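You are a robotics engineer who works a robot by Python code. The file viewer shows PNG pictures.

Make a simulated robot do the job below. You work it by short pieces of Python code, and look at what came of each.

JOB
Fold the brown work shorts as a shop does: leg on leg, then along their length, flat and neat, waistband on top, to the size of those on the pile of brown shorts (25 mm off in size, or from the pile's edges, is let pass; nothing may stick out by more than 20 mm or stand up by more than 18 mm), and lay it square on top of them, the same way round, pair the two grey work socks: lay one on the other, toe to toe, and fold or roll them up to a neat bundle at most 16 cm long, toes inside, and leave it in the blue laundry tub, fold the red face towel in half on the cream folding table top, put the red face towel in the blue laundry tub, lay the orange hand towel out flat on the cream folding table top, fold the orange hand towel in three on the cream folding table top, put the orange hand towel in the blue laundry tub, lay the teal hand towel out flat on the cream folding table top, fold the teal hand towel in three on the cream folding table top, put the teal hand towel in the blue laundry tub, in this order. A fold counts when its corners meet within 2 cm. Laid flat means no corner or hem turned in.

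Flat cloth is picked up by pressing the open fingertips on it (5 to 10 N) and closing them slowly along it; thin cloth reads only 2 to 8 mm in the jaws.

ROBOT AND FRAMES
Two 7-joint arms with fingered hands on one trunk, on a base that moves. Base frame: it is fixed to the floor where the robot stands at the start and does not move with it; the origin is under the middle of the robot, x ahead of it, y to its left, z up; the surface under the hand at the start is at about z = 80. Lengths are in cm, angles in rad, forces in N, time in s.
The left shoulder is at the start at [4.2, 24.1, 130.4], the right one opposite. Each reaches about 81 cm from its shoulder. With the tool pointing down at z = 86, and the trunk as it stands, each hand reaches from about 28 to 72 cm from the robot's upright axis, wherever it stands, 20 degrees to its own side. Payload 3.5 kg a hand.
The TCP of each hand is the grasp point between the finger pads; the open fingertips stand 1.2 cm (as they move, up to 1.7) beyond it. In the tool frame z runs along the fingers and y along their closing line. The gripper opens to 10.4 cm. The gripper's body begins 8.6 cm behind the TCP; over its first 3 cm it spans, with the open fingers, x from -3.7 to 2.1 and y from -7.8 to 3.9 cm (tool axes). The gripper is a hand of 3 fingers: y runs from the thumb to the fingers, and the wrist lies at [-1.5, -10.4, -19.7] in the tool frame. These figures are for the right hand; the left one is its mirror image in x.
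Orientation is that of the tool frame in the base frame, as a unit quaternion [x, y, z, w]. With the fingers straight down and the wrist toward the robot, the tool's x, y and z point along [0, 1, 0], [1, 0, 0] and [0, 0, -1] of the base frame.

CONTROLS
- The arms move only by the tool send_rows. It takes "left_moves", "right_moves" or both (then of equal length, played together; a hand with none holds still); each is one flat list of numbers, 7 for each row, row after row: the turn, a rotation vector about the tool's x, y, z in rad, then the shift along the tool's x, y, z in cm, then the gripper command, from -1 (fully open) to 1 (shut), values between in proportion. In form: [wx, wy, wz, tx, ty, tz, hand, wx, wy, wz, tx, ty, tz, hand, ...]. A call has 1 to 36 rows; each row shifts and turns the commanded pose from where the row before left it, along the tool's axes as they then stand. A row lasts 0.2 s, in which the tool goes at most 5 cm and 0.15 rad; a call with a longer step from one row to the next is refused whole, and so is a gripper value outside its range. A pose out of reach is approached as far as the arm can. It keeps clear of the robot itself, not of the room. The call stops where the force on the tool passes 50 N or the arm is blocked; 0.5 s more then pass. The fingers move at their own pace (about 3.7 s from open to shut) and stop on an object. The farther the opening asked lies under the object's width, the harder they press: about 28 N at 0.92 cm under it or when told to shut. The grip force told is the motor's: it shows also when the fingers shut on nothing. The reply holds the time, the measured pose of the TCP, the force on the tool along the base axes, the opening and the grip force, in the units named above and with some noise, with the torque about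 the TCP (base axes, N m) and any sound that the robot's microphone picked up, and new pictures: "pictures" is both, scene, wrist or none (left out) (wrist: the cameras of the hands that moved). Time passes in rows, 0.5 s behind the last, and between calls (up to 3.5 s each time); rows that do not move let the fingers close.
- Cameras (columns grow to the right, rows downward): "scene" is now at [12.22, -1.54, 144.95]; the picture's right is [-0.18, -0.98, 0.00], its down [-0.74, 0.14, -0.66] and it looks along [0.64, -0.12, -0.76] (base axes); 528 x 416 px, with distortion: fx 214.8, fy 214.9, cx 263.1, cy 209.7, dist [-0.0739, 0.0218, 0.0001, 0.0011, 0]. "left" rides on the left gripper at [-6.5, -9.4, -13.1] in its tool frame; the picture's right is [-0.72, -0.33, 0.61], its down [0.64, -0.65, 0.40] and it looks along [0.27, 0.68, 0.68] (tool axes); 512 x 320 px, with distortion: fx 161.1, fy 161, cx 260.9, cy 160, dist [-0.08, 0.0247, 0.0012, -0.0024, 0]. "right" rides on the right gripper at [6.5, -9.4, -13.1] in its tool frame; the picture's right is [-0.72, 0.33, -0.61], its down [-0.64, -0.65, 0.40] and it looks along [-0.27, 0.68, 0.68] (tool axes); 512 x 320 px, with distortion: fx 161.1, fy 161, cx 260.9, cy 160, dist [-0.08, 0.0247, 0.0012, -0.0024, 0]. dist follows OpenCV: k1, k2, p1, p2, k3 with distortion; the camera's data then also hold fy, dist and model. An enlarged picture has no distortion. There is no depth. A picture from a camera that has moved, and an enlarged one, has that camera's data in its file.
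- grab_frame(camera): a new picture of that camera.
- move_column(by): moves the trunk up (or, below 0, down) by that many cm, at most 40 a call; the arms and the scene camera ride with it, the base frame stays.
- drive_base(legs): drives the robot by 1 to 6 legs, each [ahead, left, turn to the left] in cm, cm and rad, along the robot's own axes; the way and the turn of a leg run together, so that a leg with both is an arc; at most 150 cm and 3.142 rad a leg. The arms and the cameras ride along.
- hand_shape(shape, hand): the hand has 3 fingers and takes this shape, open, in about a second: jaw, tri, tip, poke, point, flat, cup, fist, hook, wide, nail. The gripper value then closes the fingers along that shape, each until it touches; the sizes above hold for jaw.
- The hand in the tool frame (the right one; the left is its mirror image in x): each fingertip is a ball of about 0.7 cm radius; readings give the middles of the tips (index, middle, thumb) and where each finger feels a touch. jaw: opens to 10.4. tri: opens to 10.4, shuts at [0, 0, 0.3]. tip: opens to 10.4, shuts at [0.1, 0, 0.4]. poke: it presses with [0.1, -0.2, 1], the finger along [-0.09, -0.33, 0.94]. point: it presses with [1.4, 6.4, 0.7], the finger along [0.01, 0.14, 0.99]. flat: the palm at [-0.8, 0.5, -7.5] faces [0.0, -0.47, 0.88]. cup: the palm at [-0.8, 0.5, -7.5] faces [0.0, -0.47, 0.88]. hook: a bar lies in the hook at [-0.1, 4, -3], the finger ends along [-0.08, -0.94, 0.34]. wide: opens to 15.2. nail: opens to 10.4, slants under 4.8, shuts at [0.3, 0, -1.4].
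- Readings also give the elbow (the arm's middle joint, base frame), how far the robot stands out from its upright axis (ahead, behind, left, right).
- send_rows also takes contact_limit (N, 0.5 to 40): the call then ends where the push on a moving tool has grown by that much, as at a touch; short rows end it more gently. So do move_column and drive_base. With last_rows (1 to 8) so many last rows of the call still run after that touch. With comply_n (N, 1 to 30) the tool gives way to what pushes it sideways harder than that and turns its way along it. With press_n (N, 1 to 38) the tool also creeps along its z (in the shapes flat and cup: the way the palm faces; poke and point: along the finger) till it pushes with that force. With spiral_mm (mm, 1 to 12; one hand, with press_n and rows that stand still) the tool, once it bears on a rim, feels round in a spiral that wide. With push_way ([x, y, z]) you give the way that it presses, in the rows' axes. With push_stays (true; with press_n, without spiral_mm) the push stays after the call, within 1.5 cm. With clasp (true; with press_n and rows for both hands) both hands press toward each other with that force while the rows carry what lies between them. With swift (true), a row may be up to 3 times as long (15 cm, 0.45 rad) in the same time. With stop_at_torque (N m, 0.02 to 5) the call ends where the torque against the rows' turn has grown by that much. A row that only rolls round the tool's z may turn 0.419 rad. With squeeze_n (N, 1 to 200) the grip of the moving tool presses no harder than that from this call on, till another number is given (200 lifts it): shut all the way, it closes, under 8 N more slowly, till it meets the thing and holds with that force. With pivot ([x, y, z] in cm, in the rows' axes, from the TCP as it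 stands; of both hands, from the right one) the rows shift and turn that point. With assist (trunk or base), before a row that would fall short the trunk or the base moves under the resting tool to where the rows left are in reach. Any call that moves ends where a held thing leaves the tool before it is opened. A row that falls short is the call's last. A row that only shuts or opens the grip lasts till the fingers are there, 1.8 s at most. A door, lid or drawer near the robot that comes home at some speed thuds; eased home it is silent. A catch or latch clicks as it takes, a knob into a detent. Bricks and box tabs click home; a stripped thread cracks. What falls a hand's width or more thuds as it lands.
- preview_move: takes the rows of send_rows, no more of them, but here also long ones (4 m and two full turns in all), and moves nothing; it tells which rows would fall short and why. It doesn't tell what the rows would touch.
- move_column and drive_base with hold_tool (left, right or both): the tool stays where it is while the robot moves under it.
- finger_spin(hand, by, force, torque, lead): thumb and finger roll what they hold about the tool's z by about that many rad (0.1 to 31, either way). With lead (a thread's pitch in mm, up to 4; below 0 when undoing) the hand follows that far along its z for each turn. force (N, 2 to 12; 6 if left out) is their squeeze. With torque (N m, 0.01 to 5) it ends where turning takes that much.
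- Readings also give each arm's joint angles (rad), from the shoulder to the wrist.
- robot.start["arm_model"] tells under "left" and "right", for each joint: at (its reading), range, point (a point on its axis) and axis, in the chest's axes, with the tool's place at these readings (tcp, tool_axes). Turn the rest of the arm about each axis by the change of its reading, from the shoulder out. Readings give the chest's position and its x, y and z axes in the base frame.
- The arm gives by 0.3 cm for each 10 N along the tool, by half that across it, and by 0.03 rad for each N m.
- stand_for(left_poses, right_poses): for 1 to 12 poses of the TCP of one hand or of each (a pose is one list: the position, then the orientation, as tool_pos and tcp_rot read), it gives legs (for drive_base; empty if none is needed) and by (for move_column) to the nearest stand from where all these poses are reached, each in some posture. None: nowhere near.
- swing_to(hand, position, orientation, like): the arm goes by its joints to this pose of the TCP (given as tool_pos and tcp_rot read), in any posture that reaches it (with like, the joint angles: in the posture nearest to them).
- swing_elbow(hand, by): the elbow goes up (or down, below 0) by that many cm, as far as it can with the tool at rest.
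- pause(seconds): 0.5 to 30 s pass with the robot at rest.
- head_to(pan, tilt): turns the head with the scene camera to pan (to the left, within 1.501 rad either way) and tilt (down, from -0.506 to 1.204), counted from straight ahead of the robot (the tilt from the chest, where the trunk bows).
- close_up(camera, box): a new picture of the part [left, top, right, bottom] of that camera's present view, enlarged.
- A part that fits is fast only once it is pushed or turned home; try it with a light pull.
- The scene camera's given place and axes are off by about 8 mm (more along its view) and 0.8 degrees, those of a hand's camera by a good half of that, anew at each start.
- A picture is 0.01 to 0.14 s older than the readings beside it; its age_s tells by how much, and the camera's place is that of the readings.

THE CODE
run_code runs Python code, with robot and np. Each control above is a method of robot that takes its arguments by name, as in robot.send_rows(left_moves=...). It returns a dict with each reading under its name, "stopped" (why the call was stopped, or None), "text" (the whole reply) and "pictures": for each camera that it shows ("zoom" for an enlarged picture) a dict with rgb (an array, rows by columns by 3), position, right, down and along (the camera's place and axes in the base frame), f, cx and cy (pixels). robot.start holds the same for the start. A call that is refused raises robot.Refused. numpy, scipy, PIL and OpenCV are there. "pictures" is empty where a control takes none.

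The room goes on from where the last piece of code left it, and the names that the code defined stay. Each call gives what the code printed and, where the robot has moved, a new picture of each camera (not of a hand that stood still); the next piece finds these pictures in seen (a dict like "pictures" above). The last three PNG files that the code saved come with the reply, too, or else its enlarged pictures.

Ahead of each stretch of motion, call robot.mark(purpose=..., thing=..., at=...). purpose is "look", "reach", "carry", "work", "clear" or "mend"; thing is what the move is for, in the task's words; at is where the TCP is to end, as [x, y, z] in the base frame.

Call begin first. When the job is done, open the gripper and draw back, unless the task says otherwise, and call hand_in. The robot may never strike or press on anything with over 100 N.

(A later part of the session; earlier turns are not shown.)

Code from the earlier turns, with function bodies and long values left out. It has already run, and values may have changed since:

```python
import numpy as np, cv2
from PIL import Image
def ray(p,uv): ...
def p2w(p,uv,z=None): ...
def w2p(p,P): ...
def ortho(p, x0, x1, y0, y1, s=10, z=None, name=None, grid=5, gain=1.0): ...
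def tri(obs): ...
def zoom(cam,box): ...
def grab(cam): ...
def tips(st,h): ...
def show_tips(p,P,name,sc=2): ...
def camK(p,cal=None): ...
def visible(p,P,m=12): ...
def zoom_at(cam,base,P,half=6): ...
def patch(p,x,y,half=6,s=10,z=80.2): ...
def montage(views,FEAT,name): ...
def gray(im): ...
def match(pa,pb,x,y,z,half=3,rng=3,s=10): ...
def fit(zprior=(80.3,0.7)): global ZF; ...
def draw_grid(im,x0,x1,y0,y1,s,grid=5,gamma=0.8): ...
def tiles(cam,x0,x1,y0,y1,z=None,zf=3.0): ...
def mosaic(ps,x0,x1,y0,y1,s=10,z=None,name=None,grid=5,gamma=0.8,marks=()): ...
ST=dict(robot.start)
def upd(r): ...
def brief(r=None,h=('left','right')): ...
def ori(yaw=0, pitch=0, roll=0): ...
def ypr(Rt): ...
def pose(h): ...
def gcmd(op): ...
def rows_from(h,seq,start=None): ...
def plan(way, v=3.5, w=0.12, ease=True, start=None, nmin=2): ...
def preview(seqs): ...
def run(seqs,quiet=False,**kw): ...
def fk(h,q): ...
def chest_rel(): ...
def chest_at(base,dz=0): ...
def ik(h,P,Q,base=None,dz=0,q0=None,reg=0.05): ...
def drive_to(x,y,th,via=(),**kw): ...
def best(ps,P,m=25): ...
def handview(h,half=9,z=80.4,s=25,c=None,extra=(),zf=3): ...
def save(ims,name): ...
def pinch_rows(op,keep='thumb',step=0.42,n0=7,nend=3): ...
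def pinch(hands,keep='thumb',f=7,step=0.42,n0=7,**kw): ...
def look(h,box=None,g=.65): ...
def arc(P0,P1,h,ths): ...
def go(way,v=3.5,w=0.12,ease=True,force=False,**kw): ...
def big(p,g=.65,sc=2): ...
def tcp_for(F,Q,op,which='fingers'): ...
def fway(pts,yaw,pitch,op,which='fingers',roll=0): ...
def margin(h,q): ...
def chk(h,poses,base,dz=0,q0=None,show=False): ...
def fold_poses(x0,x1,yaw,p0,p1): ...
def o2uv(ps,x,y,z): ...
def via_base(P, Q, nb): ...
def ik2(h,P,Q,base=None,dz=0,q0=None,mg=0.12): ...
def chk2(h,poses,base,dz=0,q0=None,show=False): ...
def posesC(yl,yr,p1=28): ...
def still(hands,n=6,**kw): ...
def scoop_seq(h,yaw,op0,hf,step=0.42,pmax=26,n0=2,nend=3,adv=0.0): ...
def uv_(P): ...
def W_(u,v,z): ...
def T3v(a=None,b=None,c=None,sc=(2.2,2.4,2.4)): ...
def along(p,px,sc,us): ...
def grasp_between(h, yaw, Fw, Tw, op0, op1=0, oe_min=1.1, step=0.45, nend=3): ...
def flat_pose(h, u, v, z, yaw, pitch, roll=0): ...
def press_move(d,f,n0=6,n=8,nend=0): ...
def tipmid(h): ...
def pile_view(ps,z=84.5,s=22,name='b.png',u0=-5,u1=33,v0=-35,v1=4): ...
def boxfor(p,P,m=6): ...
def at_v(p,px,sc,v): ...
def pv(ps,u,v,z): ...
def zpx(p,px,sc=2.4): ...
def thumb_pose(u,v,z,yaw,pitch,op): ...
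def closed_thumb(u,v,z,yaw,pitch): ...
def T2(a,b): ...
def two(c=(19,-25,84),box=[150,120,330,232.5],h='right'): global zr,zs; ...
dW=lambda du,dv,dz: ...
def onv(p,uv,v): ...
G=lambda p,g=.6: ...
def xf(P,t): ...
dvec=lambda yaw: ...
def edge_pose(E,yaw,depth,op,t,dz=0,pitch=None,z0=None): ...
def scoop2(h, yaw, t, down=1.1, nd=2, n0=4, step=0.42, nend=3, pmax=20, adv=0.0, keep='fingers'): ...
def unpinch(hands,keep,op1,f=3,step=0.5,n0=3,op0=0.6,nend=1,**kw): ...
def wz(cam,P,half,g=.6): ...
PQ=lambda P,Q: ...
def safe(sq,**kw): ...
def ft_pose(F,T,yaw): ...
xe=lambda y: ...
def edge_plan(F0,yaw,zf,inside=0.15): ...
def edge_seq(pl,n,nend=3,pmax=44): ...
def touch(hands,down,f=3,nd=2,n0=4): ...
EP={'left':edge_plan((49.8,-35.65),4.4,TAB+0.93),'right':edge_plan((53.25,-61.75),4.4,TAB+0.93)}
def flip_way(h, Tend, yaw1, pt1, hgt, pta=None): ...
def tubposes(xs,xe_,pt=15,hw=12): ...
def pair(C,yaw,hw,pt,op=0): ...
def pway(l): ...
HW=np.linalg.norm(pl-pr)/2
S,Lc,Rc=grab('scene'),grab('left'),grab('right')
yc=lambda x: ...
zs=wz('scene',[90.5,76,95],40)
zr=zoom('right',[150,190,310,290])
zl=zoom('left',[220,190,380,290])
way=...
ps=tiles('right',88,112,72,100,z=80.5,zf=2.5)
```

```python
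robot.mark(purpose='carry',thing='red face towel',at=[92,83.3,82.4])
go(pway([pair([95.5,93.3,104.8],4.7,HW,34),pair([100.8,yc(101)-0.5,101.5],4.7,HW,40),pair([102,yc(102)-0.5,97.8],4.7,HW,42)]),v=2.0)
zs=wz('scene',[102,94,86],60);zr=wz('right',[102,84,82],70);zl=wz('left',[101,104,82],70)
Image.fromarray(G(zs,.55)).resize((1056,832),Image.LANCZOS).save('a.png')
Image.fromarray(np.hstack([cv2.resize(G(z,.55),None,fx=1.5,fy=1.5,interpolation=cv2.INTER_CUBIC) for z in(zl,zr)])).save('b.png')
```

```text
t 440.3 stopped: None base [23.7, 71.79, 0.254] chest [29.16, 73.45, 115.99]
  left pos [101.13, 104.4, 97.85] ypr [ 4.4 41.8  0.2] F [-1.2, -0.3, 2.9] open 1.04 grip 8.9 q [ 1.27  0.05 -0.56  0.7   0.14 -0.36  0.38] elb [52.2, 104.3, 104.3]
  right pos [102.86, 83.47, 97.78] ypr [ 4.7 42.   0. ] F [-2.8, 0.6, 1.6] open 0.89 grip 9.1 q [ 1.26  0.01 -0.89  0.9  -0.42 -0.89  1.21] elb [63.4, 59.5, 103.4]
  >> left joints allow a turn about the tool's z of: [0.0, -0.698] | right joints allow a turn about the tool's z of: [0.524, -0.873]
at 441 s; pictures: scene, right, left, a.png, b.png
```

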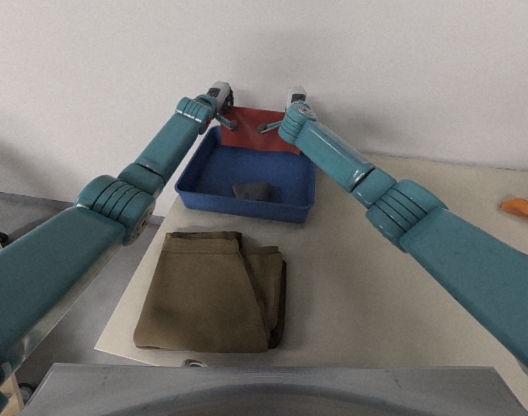

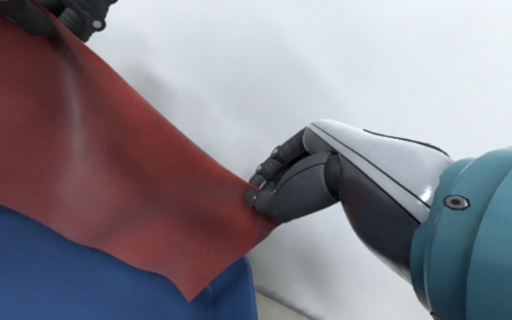

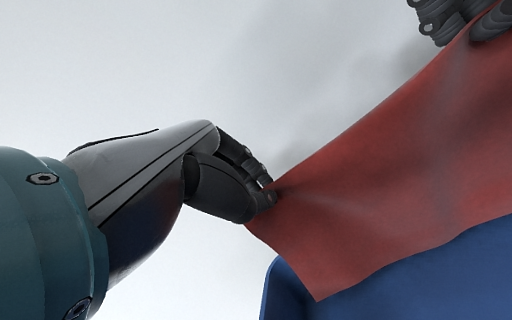

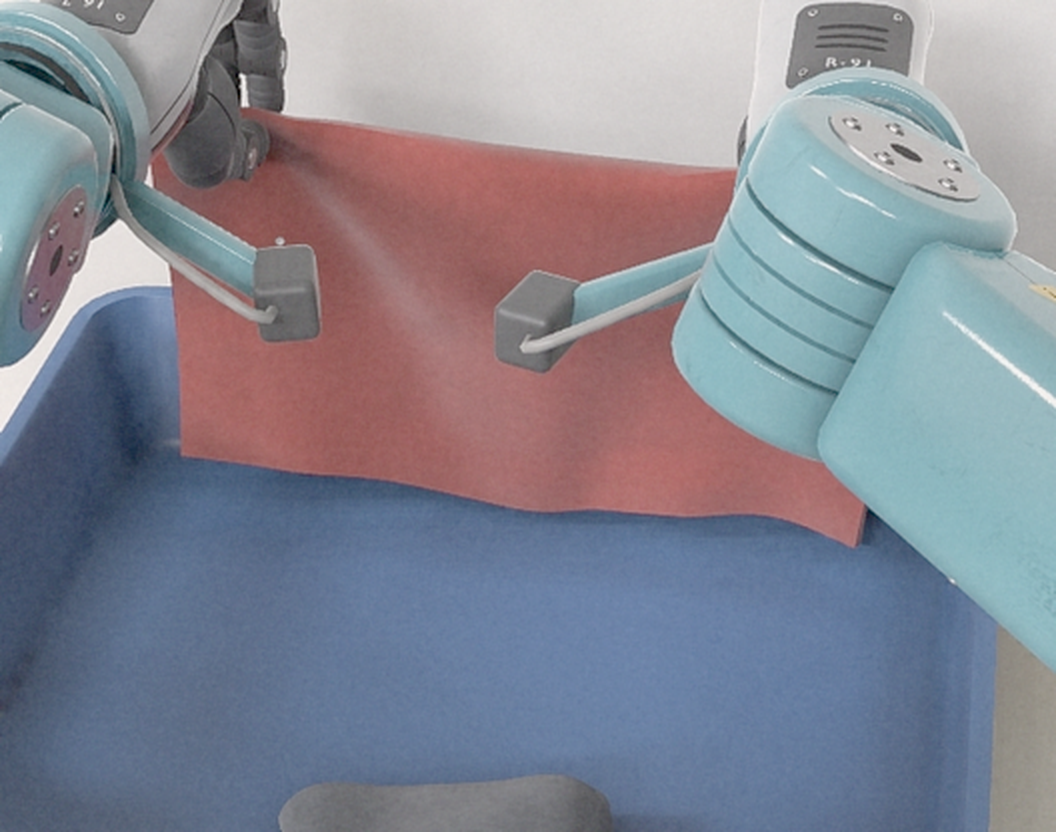

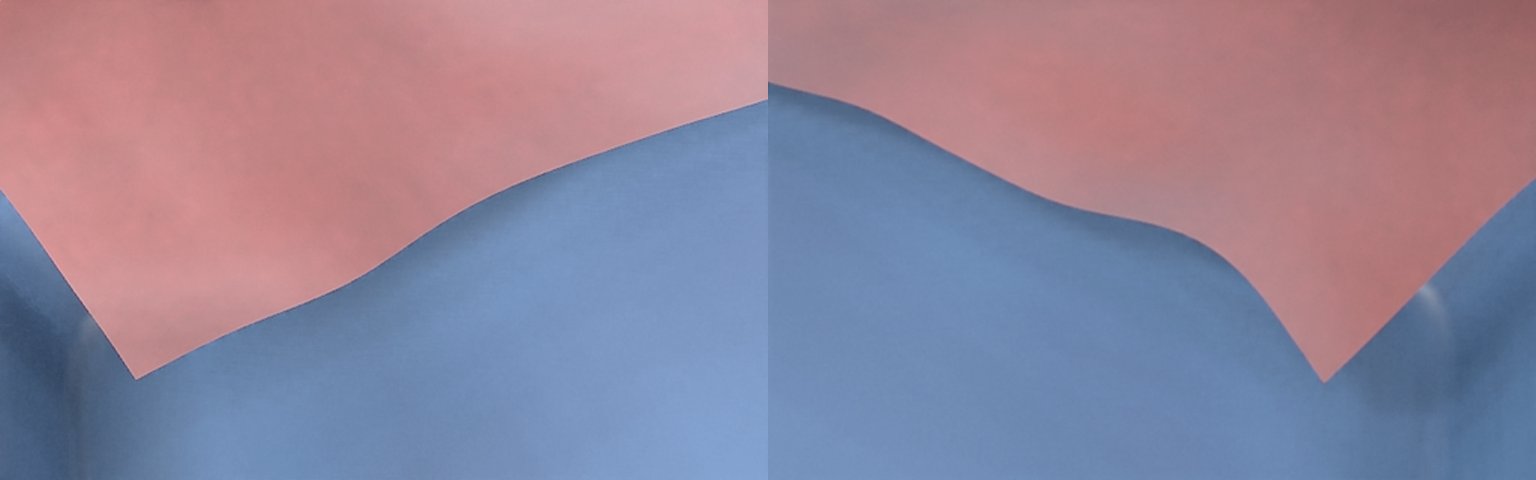

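```python
Y=lambda x:yc(x)-0.5
go(pway([pair([100.3,Y(100.3),95.9],4.7,HW,42),pair([98.8,Y(98.8),94.2],4.7,HW,42),pair([102.5,Y(102.5),93.8],4.7,HW,43)]),v=1.2)
zr=wz('right',[102,82,83],70);zl=wz('left',[101,106,83],70)
Image.fromarray(np.hstack([cv2.resize(G(z,.55),None,fx=1.5,fy=1.5,interpolation=cv2.INTER_CUBIC) for z in(zl,zr)])).save('b.png')
zs=wz('scene',[102,94,86],60);Image.fromarray(G(zs,.55)).resize((1056,832),Image.LANCZOS).save('a.png')
```

```text
t 443.5 stopped: None base [23.7, 71.79, 0.254] chest [29.13, 73.45, 116.03]
  left pos [101.67, 104.54, 93.83] ypr [ 4.9 43.4 -0.2] F [-1.6, -0.4, 3.2] open 1.04 grip 8.9 q [ 1.29 -0.02 -0.49  0.44  0.01 -0.13  0.43] elb [52.9, 102.3, 105.0]
  right pos [103.34, 83.51, 93.8] ypr [ 4.6 43.   0.2] F [-3.3, 0.8, 1.5] open 0.89 grip 9.3 q [ 1.24 -0.03 -0.93  0.75 -0.54 -0.79  1.38] elb [62.7, 60.5, 102.8]
  >> left joints allow a turn about the tool's z of: [0.0, 0.0] | right joints allow a turn about the tool's z of: [0.349, -0.873]
at 444 s; pictures: scene, right, left, b.png, a.png
```

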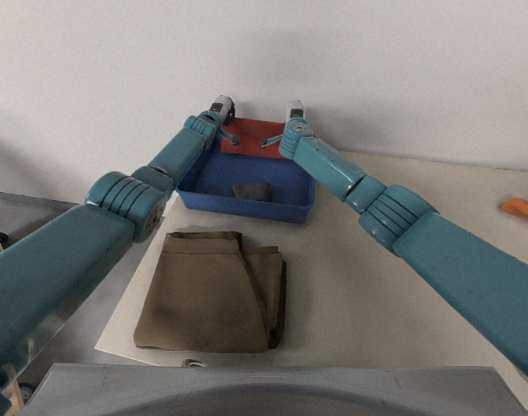

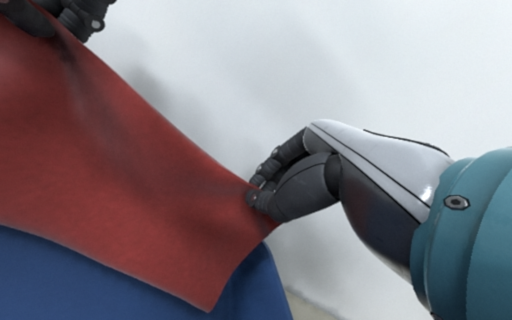

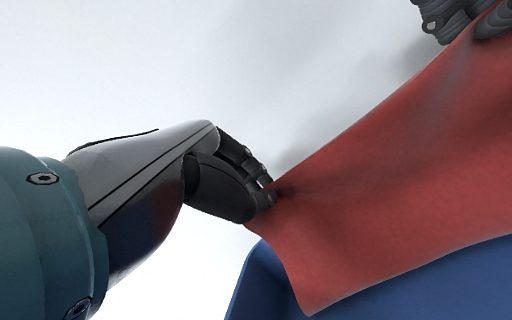

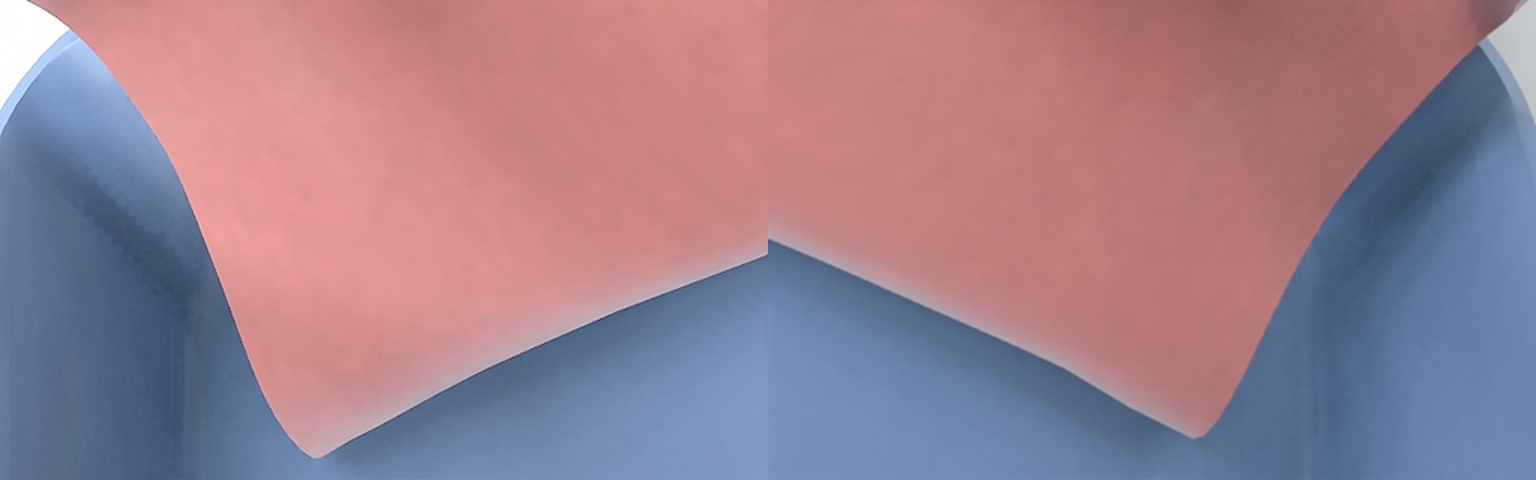

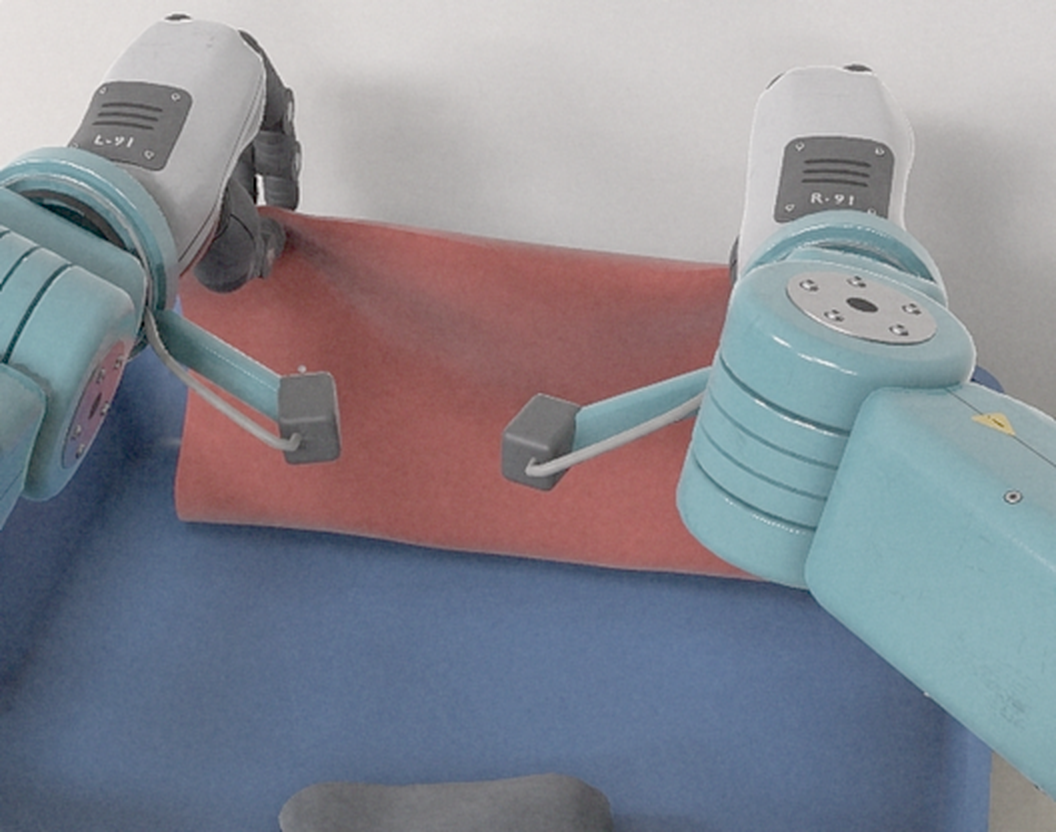

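```python
go(pway([pair([100.6,Y(100.6),92.2],4.7,HW,41),pair([96,Y(96),87.3],4.7,HW,34),pair([91.2,Y(91.2),82.9],4.7,HW,26)]),v=1.6)
ps=tiles('scene',84,108,76,112,z=81,zf=4)
mosaic(ps,80,110,72,116,s=20,z=81,name='a.png',gamma=.6);
zr=wz('right',[98,88,81],110);zl=wz('left',[97,100,81],110)
Image.fromarray(np.hstack([cv2.resize(G(z,.55),None,fx=1.5,fy=1.5,interpolation=cv2.INTER_CUBIC) for z in(zl,zr)])).save('b.png')
```

```text
t 446.7 stopped: None base [23.7, 71.79, 0.254] chest [29.14, 73.45, 115.99]
  left pos [90.29, 103.52, 82.87] ypr [ 4.6 25.8  0.3] F [-0.7, 0.2, 1.9] open 1.04 grip 8.8 q [ 0.88  0.2  -0.58  1.17  0.13 -0.66  0.43] elb [44.5, 107.0, 94.6]
  right pos [92.1, 82.55, 82.91] ypr [ 4.9 26.  -0.3] F [-1.1, 0.7, 1.9] open 0.66 grip 9.5 q [ 0.96  0.09 -0.94  1.21 -0.32 -1.11  1.18] elb [59.2, 56.1, 95.6]
  >> left joints allow a turn about the tool's z of: [0.524, -1.396] | right joints allow a turn about the tool's z of: [0.873, -1.222]
at 447 s; pictures: scene, right, left, a.png, b.png
```

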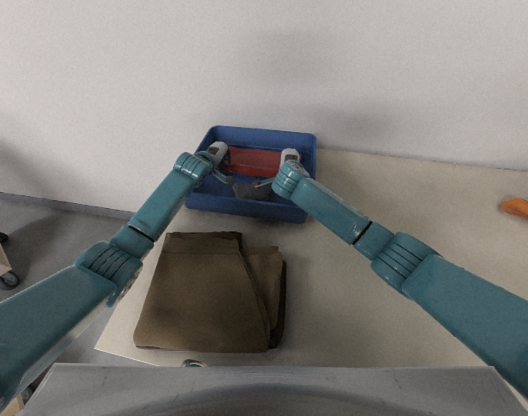

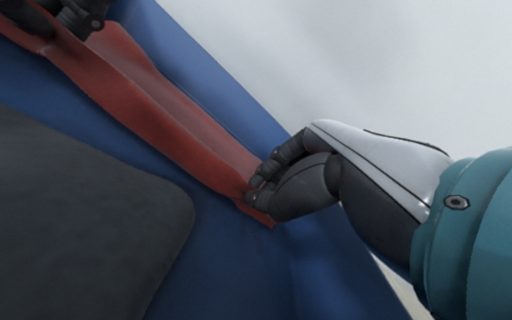

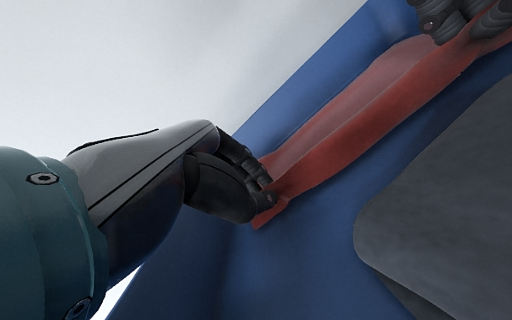

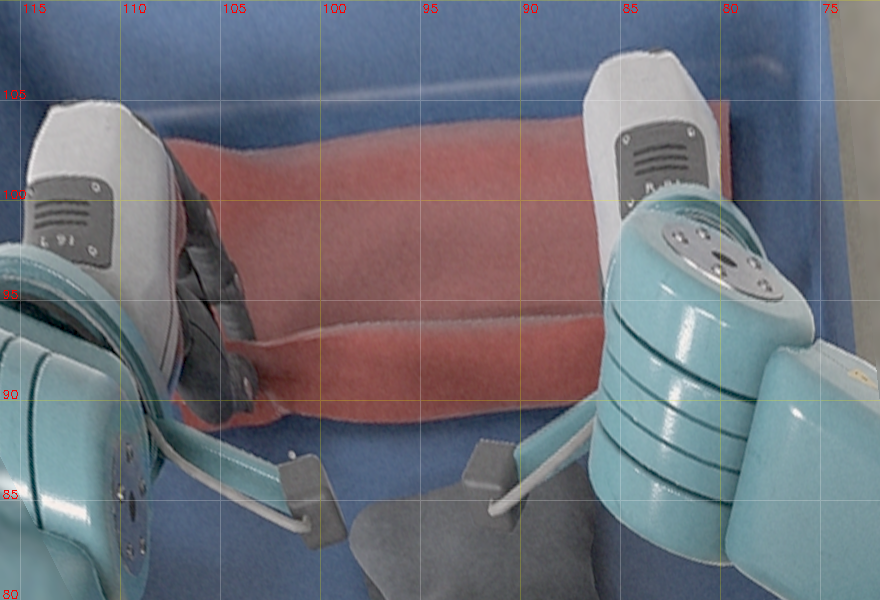

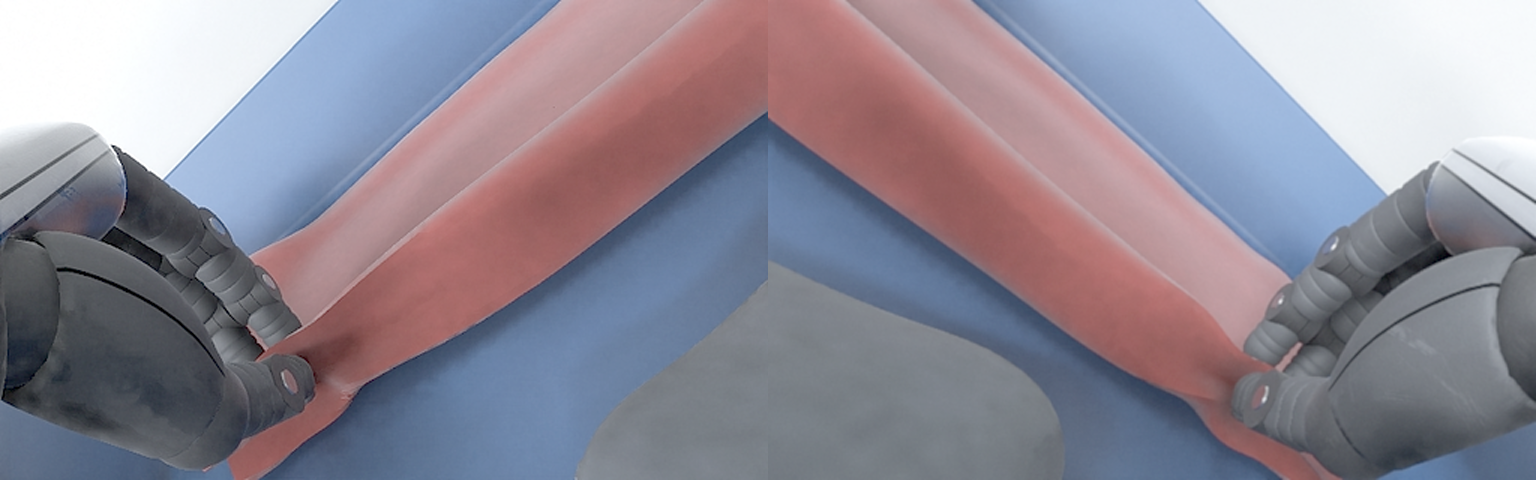

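```python
way={};w2={}
for h in EP:
    F=tips(ST,h)[:2].mean(0);F[1]=tips(ST,h)[2][1];Q=ori(4.7,14)
    way[h]=[(tcp_for(F+[0.3,0,0.7],Q,3.2,'fingers'),Q,3.2)]
    w2[h]=[(way[h][0][0]+[-0.3,0,5],ori(4.7,14),3.8),(way[h][0][0]+[-5,0,12],ori(2,18),4.5),(way[h][0][0]+[-14,4 if h=='left' else -12,15],ori(10,22),5.5)]
robot.mark(purpose='clear',thing='red face towel',at=[float(x) for x in w2['right'][-1][0]])
sq=plan(way,v=0.7,ease=False);s2=plan(w2,v=3.0,start={h:way[h][0] for h in way})
safe({h:sq[h]+s2[h] for h in sq})
ps=tiles('scene',74,108,76,112,z=81,zf=4)
mosaic(ps,74,110,72,116,s=20,z=81,name='a.png',gamma=.6);
zr=wz('right',[97,88,81],70);zl=wz('left',[96,100,81],70)
Image.fromarray(np.hstack([cv2.resize(G(z,.55),None,fx=1.5,fy=1.5,interpolation=cv2.INTER_CUBIC) for z in(zl,zr)])).save('b.png')
```

```text
t 451.4 stopped: None base [23.7, 71.79, 0.254] chest [29.15, 73.45, 116.0]
  left pos [75.24, 107.09, 98.64] ypr [10.2 22.  -0.2] F [-0.7, -0.2, 1.5] open 5.39 grip 0.0 q [ 0.8   0.53 -0.41  2.08  0.33 -1.44  0.55] elb [38.5, 115.6, 95.7]
  right pos [76.95, 70.39, 98.44] ypr [ 9.9 22.  -0.2] F [-1.7, 0.5, 0.8] open 5.35 grip 0.0 q [ 0.86  0.47 -0.74  2.34  0.05 -1.83  0.9 ] elb [58.9, 43.9, 95.7]
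  >> left joints allow a turn about the tool's z of: [3.665, -1.745] | right joints allow a turn about the tool's z of: [0.873, -4.538]
at 451 s; pictures: scene, right, left, a.png, b.png
```

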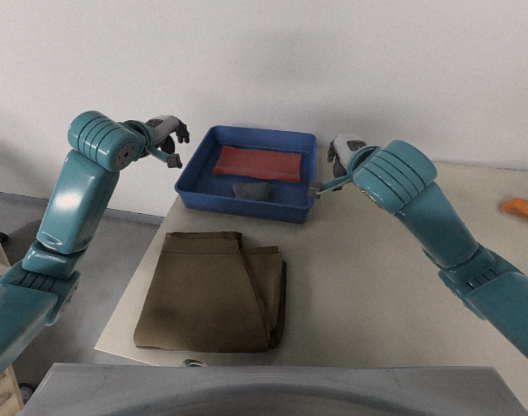

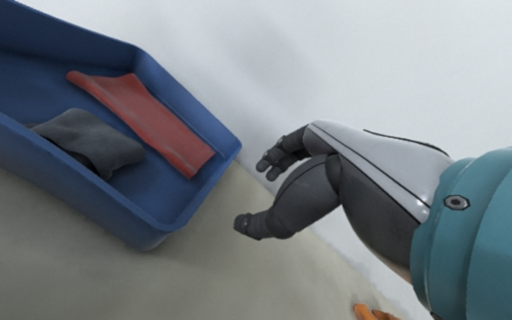

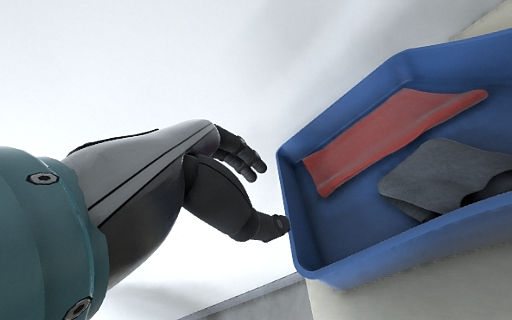

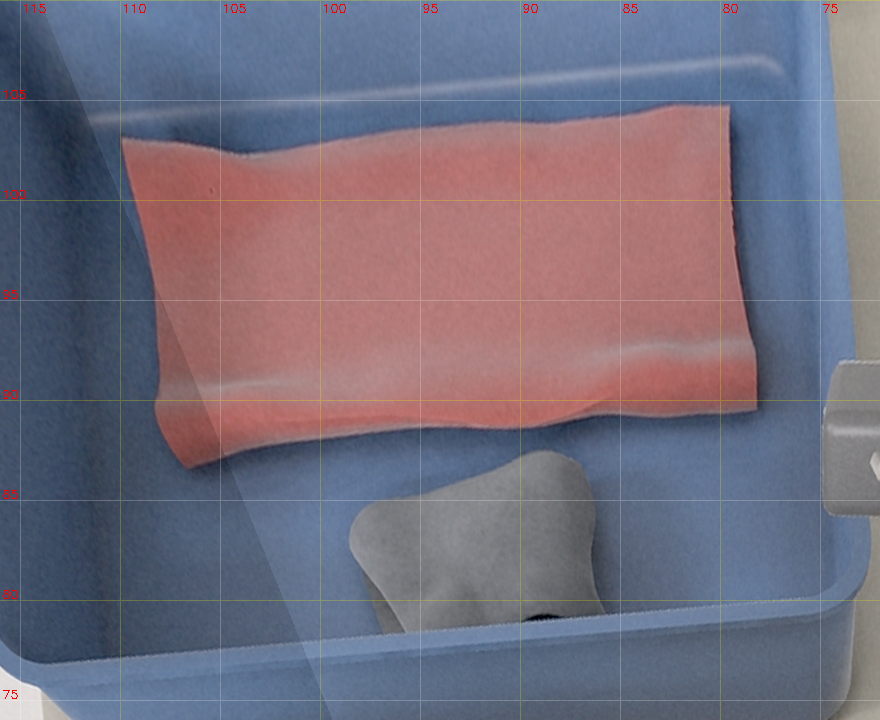

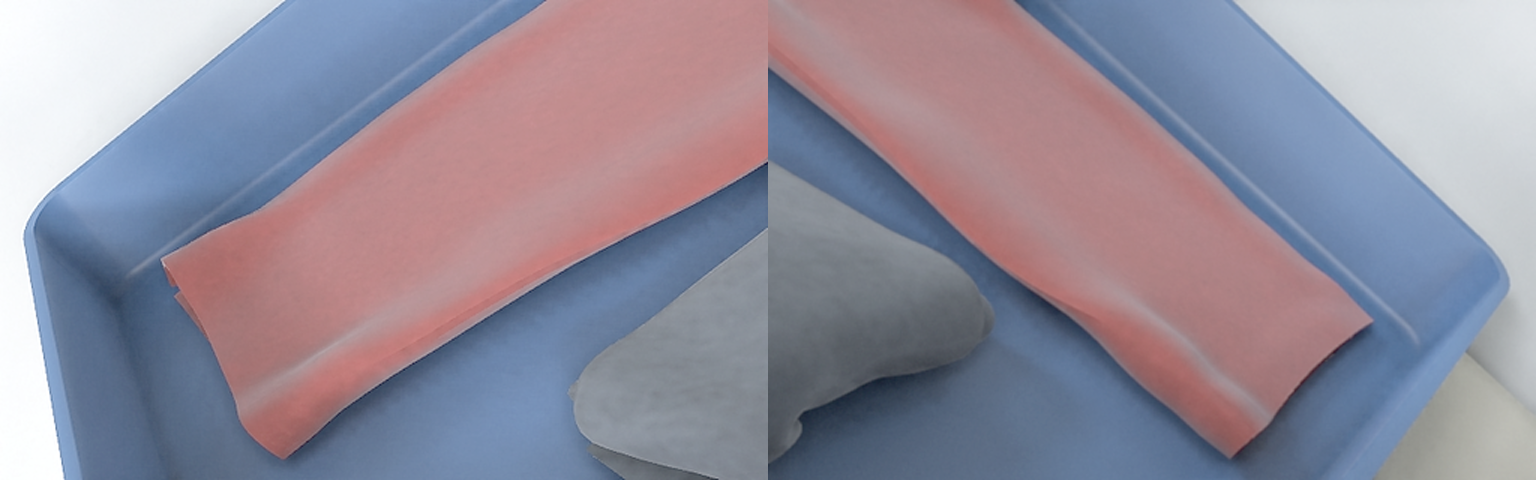

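```python
zl=wz('left',[101,108,81.5],24);zr=wz('right',[104,80,81.5],24);zs=wz('scene',[101,108,81.5],22);zr2=wz('right',[101,108,81.5],24)
Image.fromarray(np.vstack([np.hstack([cv2.resize(G(z,.55),(768,480),interpolation=cv2.INTER_CUBIC) for z in zz]) for zz in((zl,zr),(zs,zr2))])).save('b.png')
```

```text
at 451 s; pictures: b.png
```

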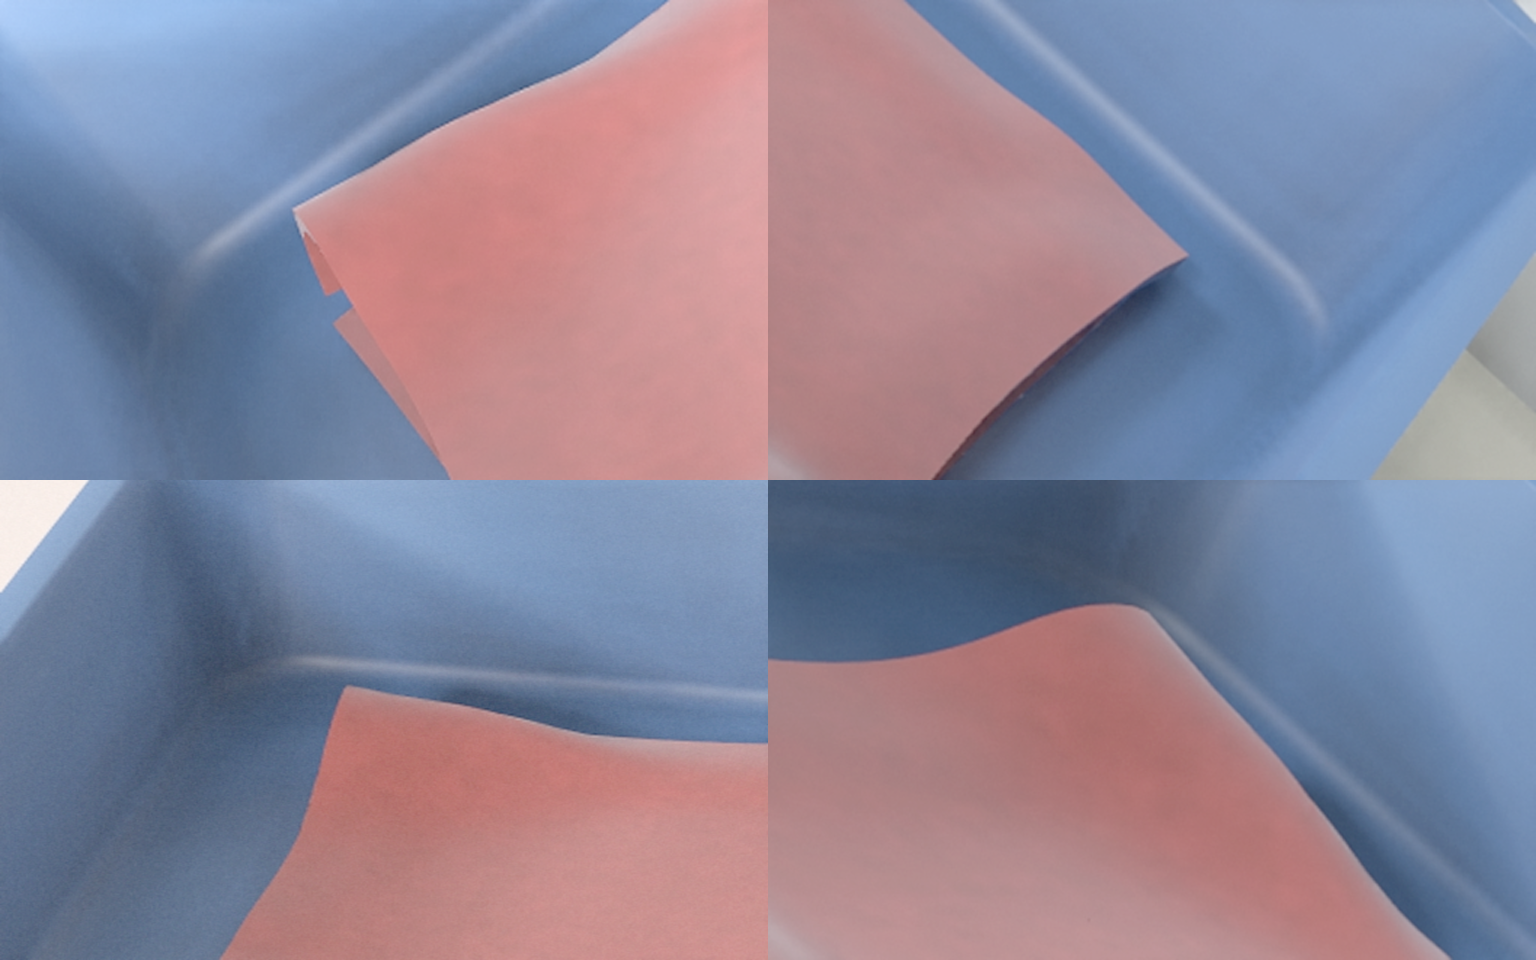

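```python
robot.mark(purpose='reach',thing='orange hand towel',at=[92,3,84])
drive_to(24,2,0.06,via=[(22,45,0.18)])
ps=tiles('scene',84,116,-20,22,z=82,zf=5)
mosaic(ps,84,116,-20,22,s=24,z=81.5,name='a.png',gamma=.75);
zr=wz('right',[99,0,82],75);zl=wz('left',[99,2,82],75)
Image.fromarray(cv2.resize(G(zl,.75),None,fx=2,fy=2,interpolation=cv2.INTER_CUBIC)).save('b.png')
Image.fromarray(cv2.resize(G(zr,.6),None,fx=2,fy=2,interpolation=cv2.INTER_CUBIC)).save('c.png')
```

```text
legs [[-7.43, -25.802, -0.074], [-3.164, -42.956, -0.12]]
t 455.8 stopped: None base [23.75, 2.58, 0.058] chest [29.65, 2.59, 116.0]
  left pos [81.35, 26.78, 98.63] ypr [-0.9 22.1 -0.2] F [-0.9, 0.3, 1.5] open 5.39 grip 0.1 q [ 0.79  0.53 -0.41  2.08  0.33 -1.44  0.54] elb [46.9, 42.2, 95.7]
  right pos [75.93, -9.57, 98.43] ypr [-1.3 22.   0.1] F [-1.0, 0.8, 0.7] open 5.35 grip 0.1 q [ 0.86  0.47 -0.74  2.34  0.05 -1.83  0.9 ] elb [53.1, -32.1, 95.7]
at 456 s; pictures: scene, right, left, a.png, b.png, c.png
```

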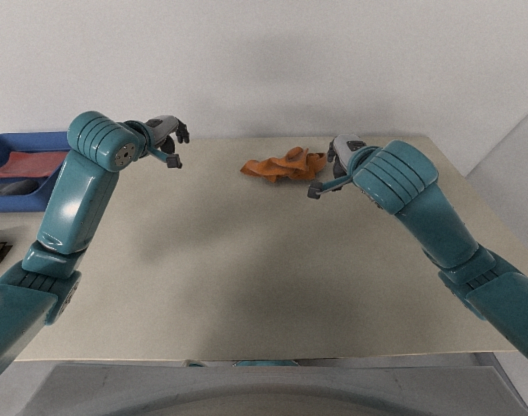

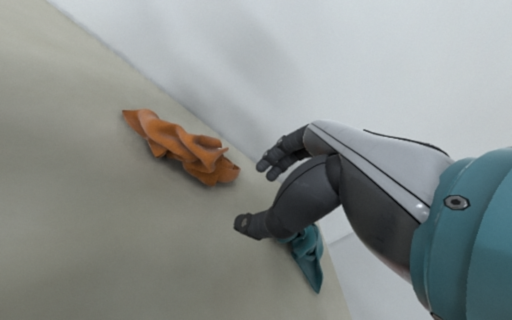

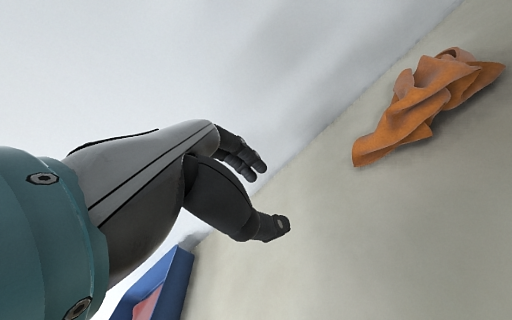

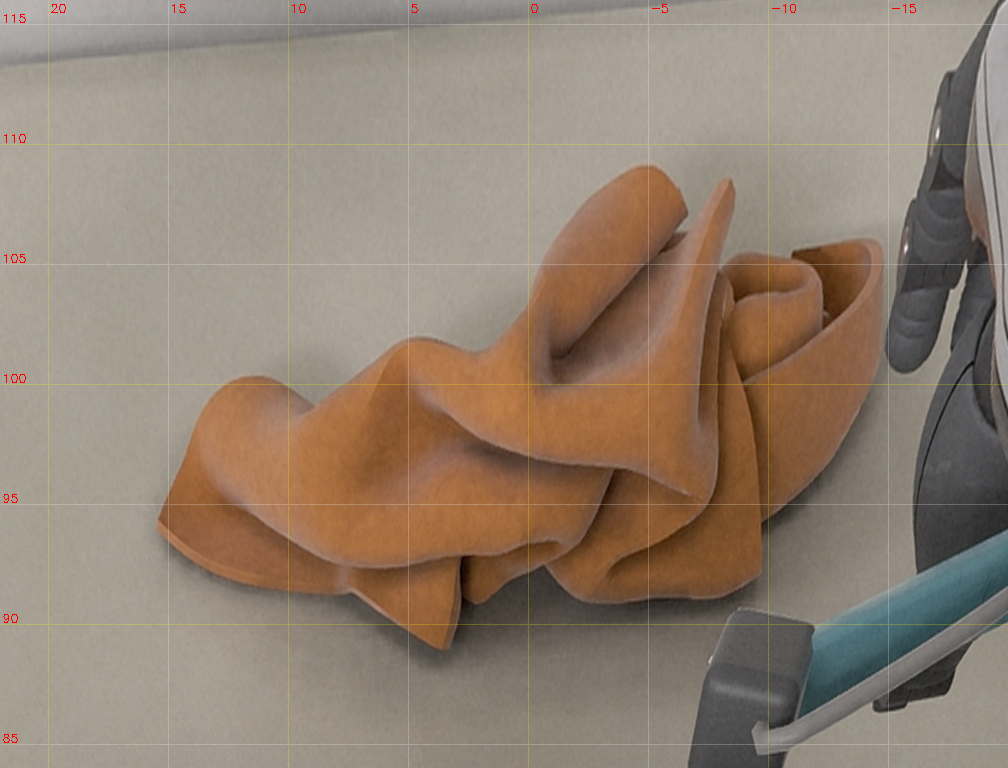

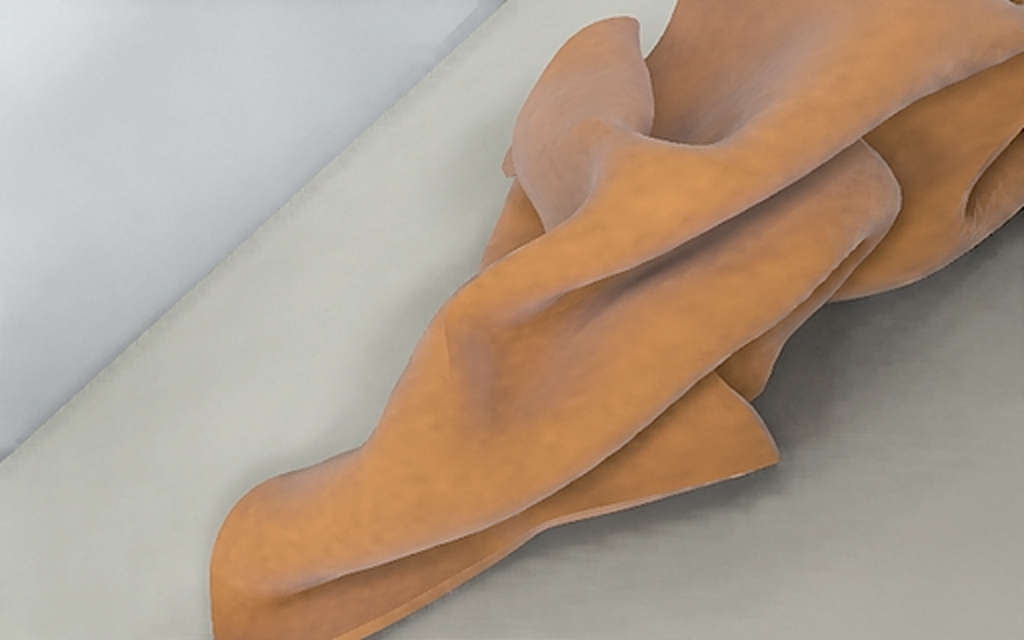

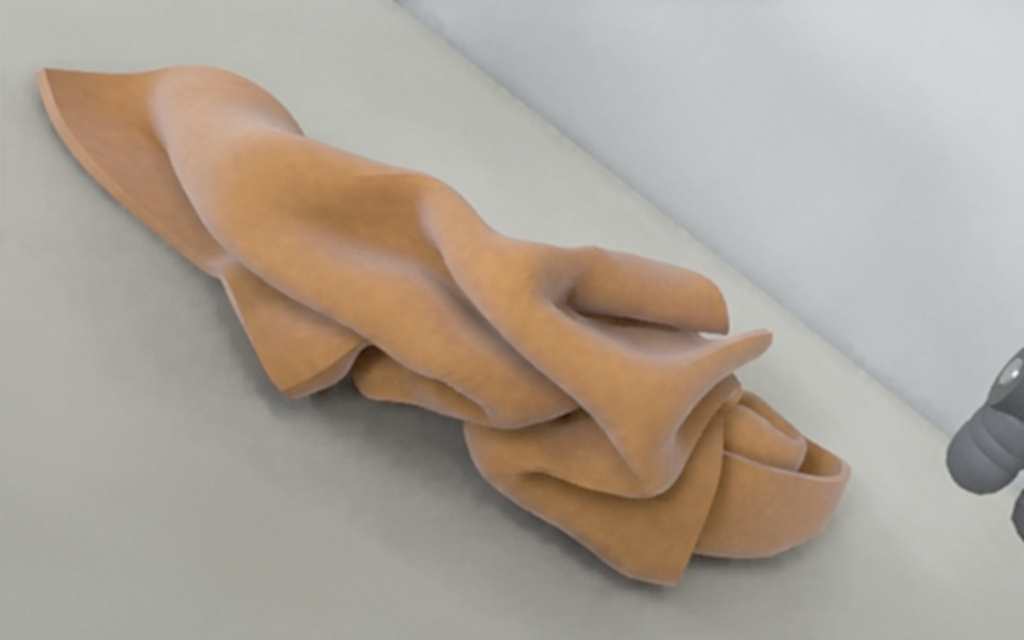

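```python
zs1=wz('scene',[99,-6,84],32);zs2=wz('scene',[95,8,82],32)
zr1=wz('right',[100,-7,84],42);zl1=wz('left',[100,-7,84],42);zl2=wz('left',[94,12,82],50);zr2=wz('right',[94,10,82],42)
up=lambda z,g=.7,k=1.5:cv2.resize(G(z,g),None,fx=k,fy=k,interpolation=cv2.INTER_CUBIC)
Image.fromarray(np.hstack([up(zs2),up(zs1)])).save('a.png')
Image.fromarray(np.hstack([up(zl2),up(zl1)])).save('b.png')
Image.fromarray(np.hstack([up(zr2,.6),up(zr1,.6)])).save('c.png')
```

```text
at 456 s; pictures: a.png, b.png, c.png
```

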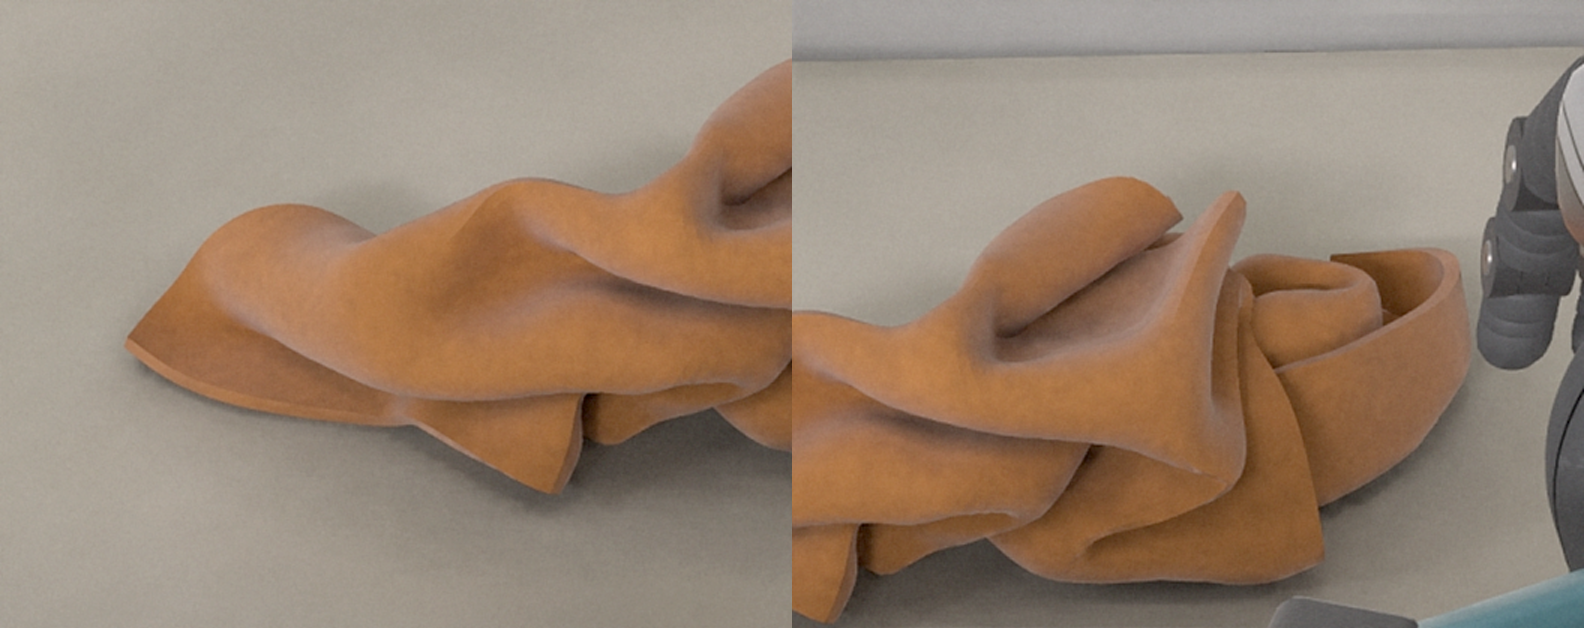

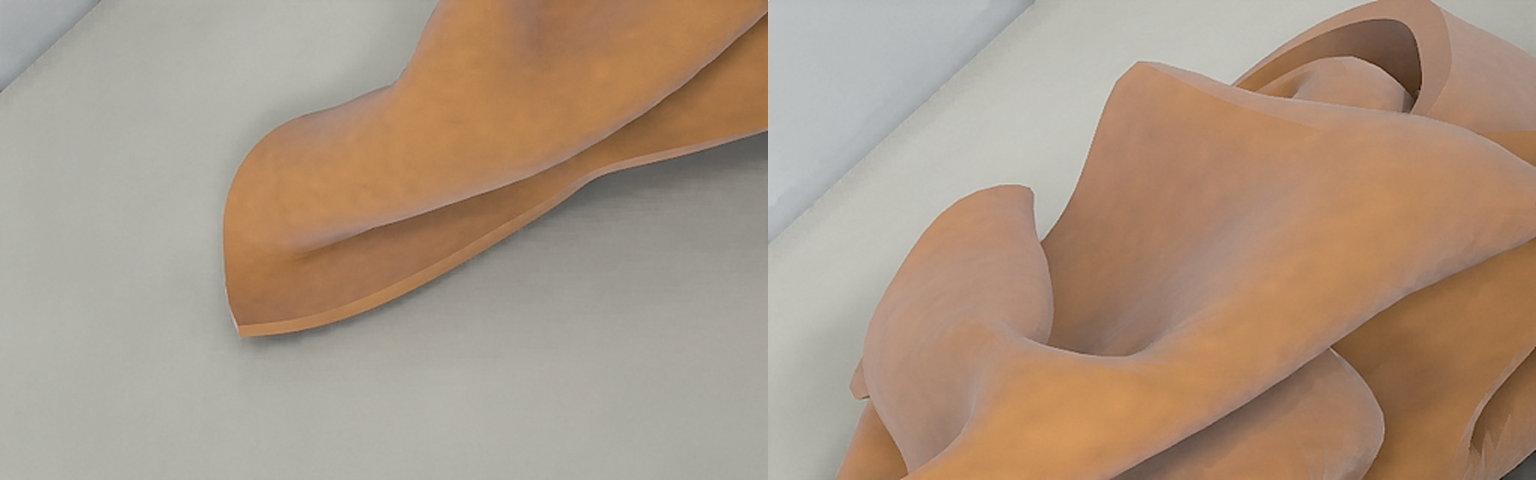

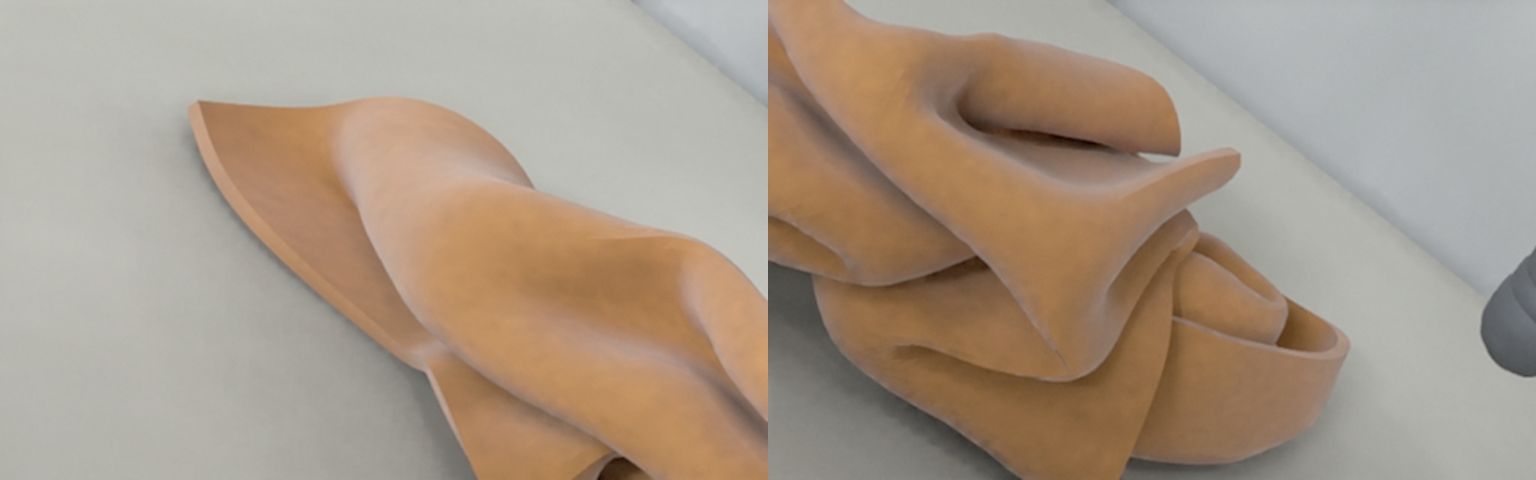

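```python
def T3(*obs):
    X,e=tri([(p,np.array(uv)/1.5) for p,uv in obs]);return X.round(2),e
print('C1 top',T3((zs2,(128,340)),(zl2,(238,326)),(zr2,(198,101))))
print('kink on near hem',T3((zs2,(400,422)),(zl2,(590,175)),(zr2,(420,362))))
print('spike',T3((zs1,(1232-792,193)),(zl1,(1140-768,63)),(zr1,(1236-768,153))))
print('roll end',T3((zs1,(1181-792,218)),(zr1,(1178-768,153))))
# points along both hems near the corner, by epipolar matching of the outlines
def match(pa,ua,pb,poly):
    poly=np.array(poly,float);t=np.linspace(0,len(poly)-1,200);P=np.c_[np.interp(t,range(len(poly)),poly[:,0]),np.interp(t,range(len(poly)),poly[:,1])]
    rs=[tri([(pa,np.array(ua)/1.5),(pb,u/1.5)]) for u in P];return min(rs,key=lambda r:r[1][0])
for u in((160,367),(210,391),(280,408)): print('near hem',match(zs2,u,zl2,[(238,330),(300,324),(380,298),(460,255),(540,205),(590,175)]))
for u in((150,313),(180,277),(215,232)): print('far hem',match(zs2,u,zl2,[(238,326),(228,290),(224,220),(235,175),(270,132)]))
```

```text
C1 top (array([95.37, 15.62, 80.82]), [0.28, 0.18, 0.11])
kink on near hem (array([92.32,  7.62, 80.96]), [0.27, 0.2, 0.08])
spike (array([99.04, -6.71, 88.31]), [0.18, 0.14, 0.07])
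roll end (array([99.77, -5.62, 86.77]), [0.06, 0.06])
near hem (array([90.4 , 13.78, 83.97]), [0.0, 0.0])
near hem (array([92.97, 12.94, 81.06]), [0.15, 0.15])
near hem (array([97.17, 11.62, 76.67]), [0.16, 0.16])
far hem (array([96.89, 15.21, 80.15]), [0.0, 0.0])
far hem (array([98.01, 14.45, 80.57]), [0.0, 0.0])
far hem (array([98.78, 13.46, 81.61]), [0.0, 0.0])
at 456 s; pictures: none, as the robot has not moved
```

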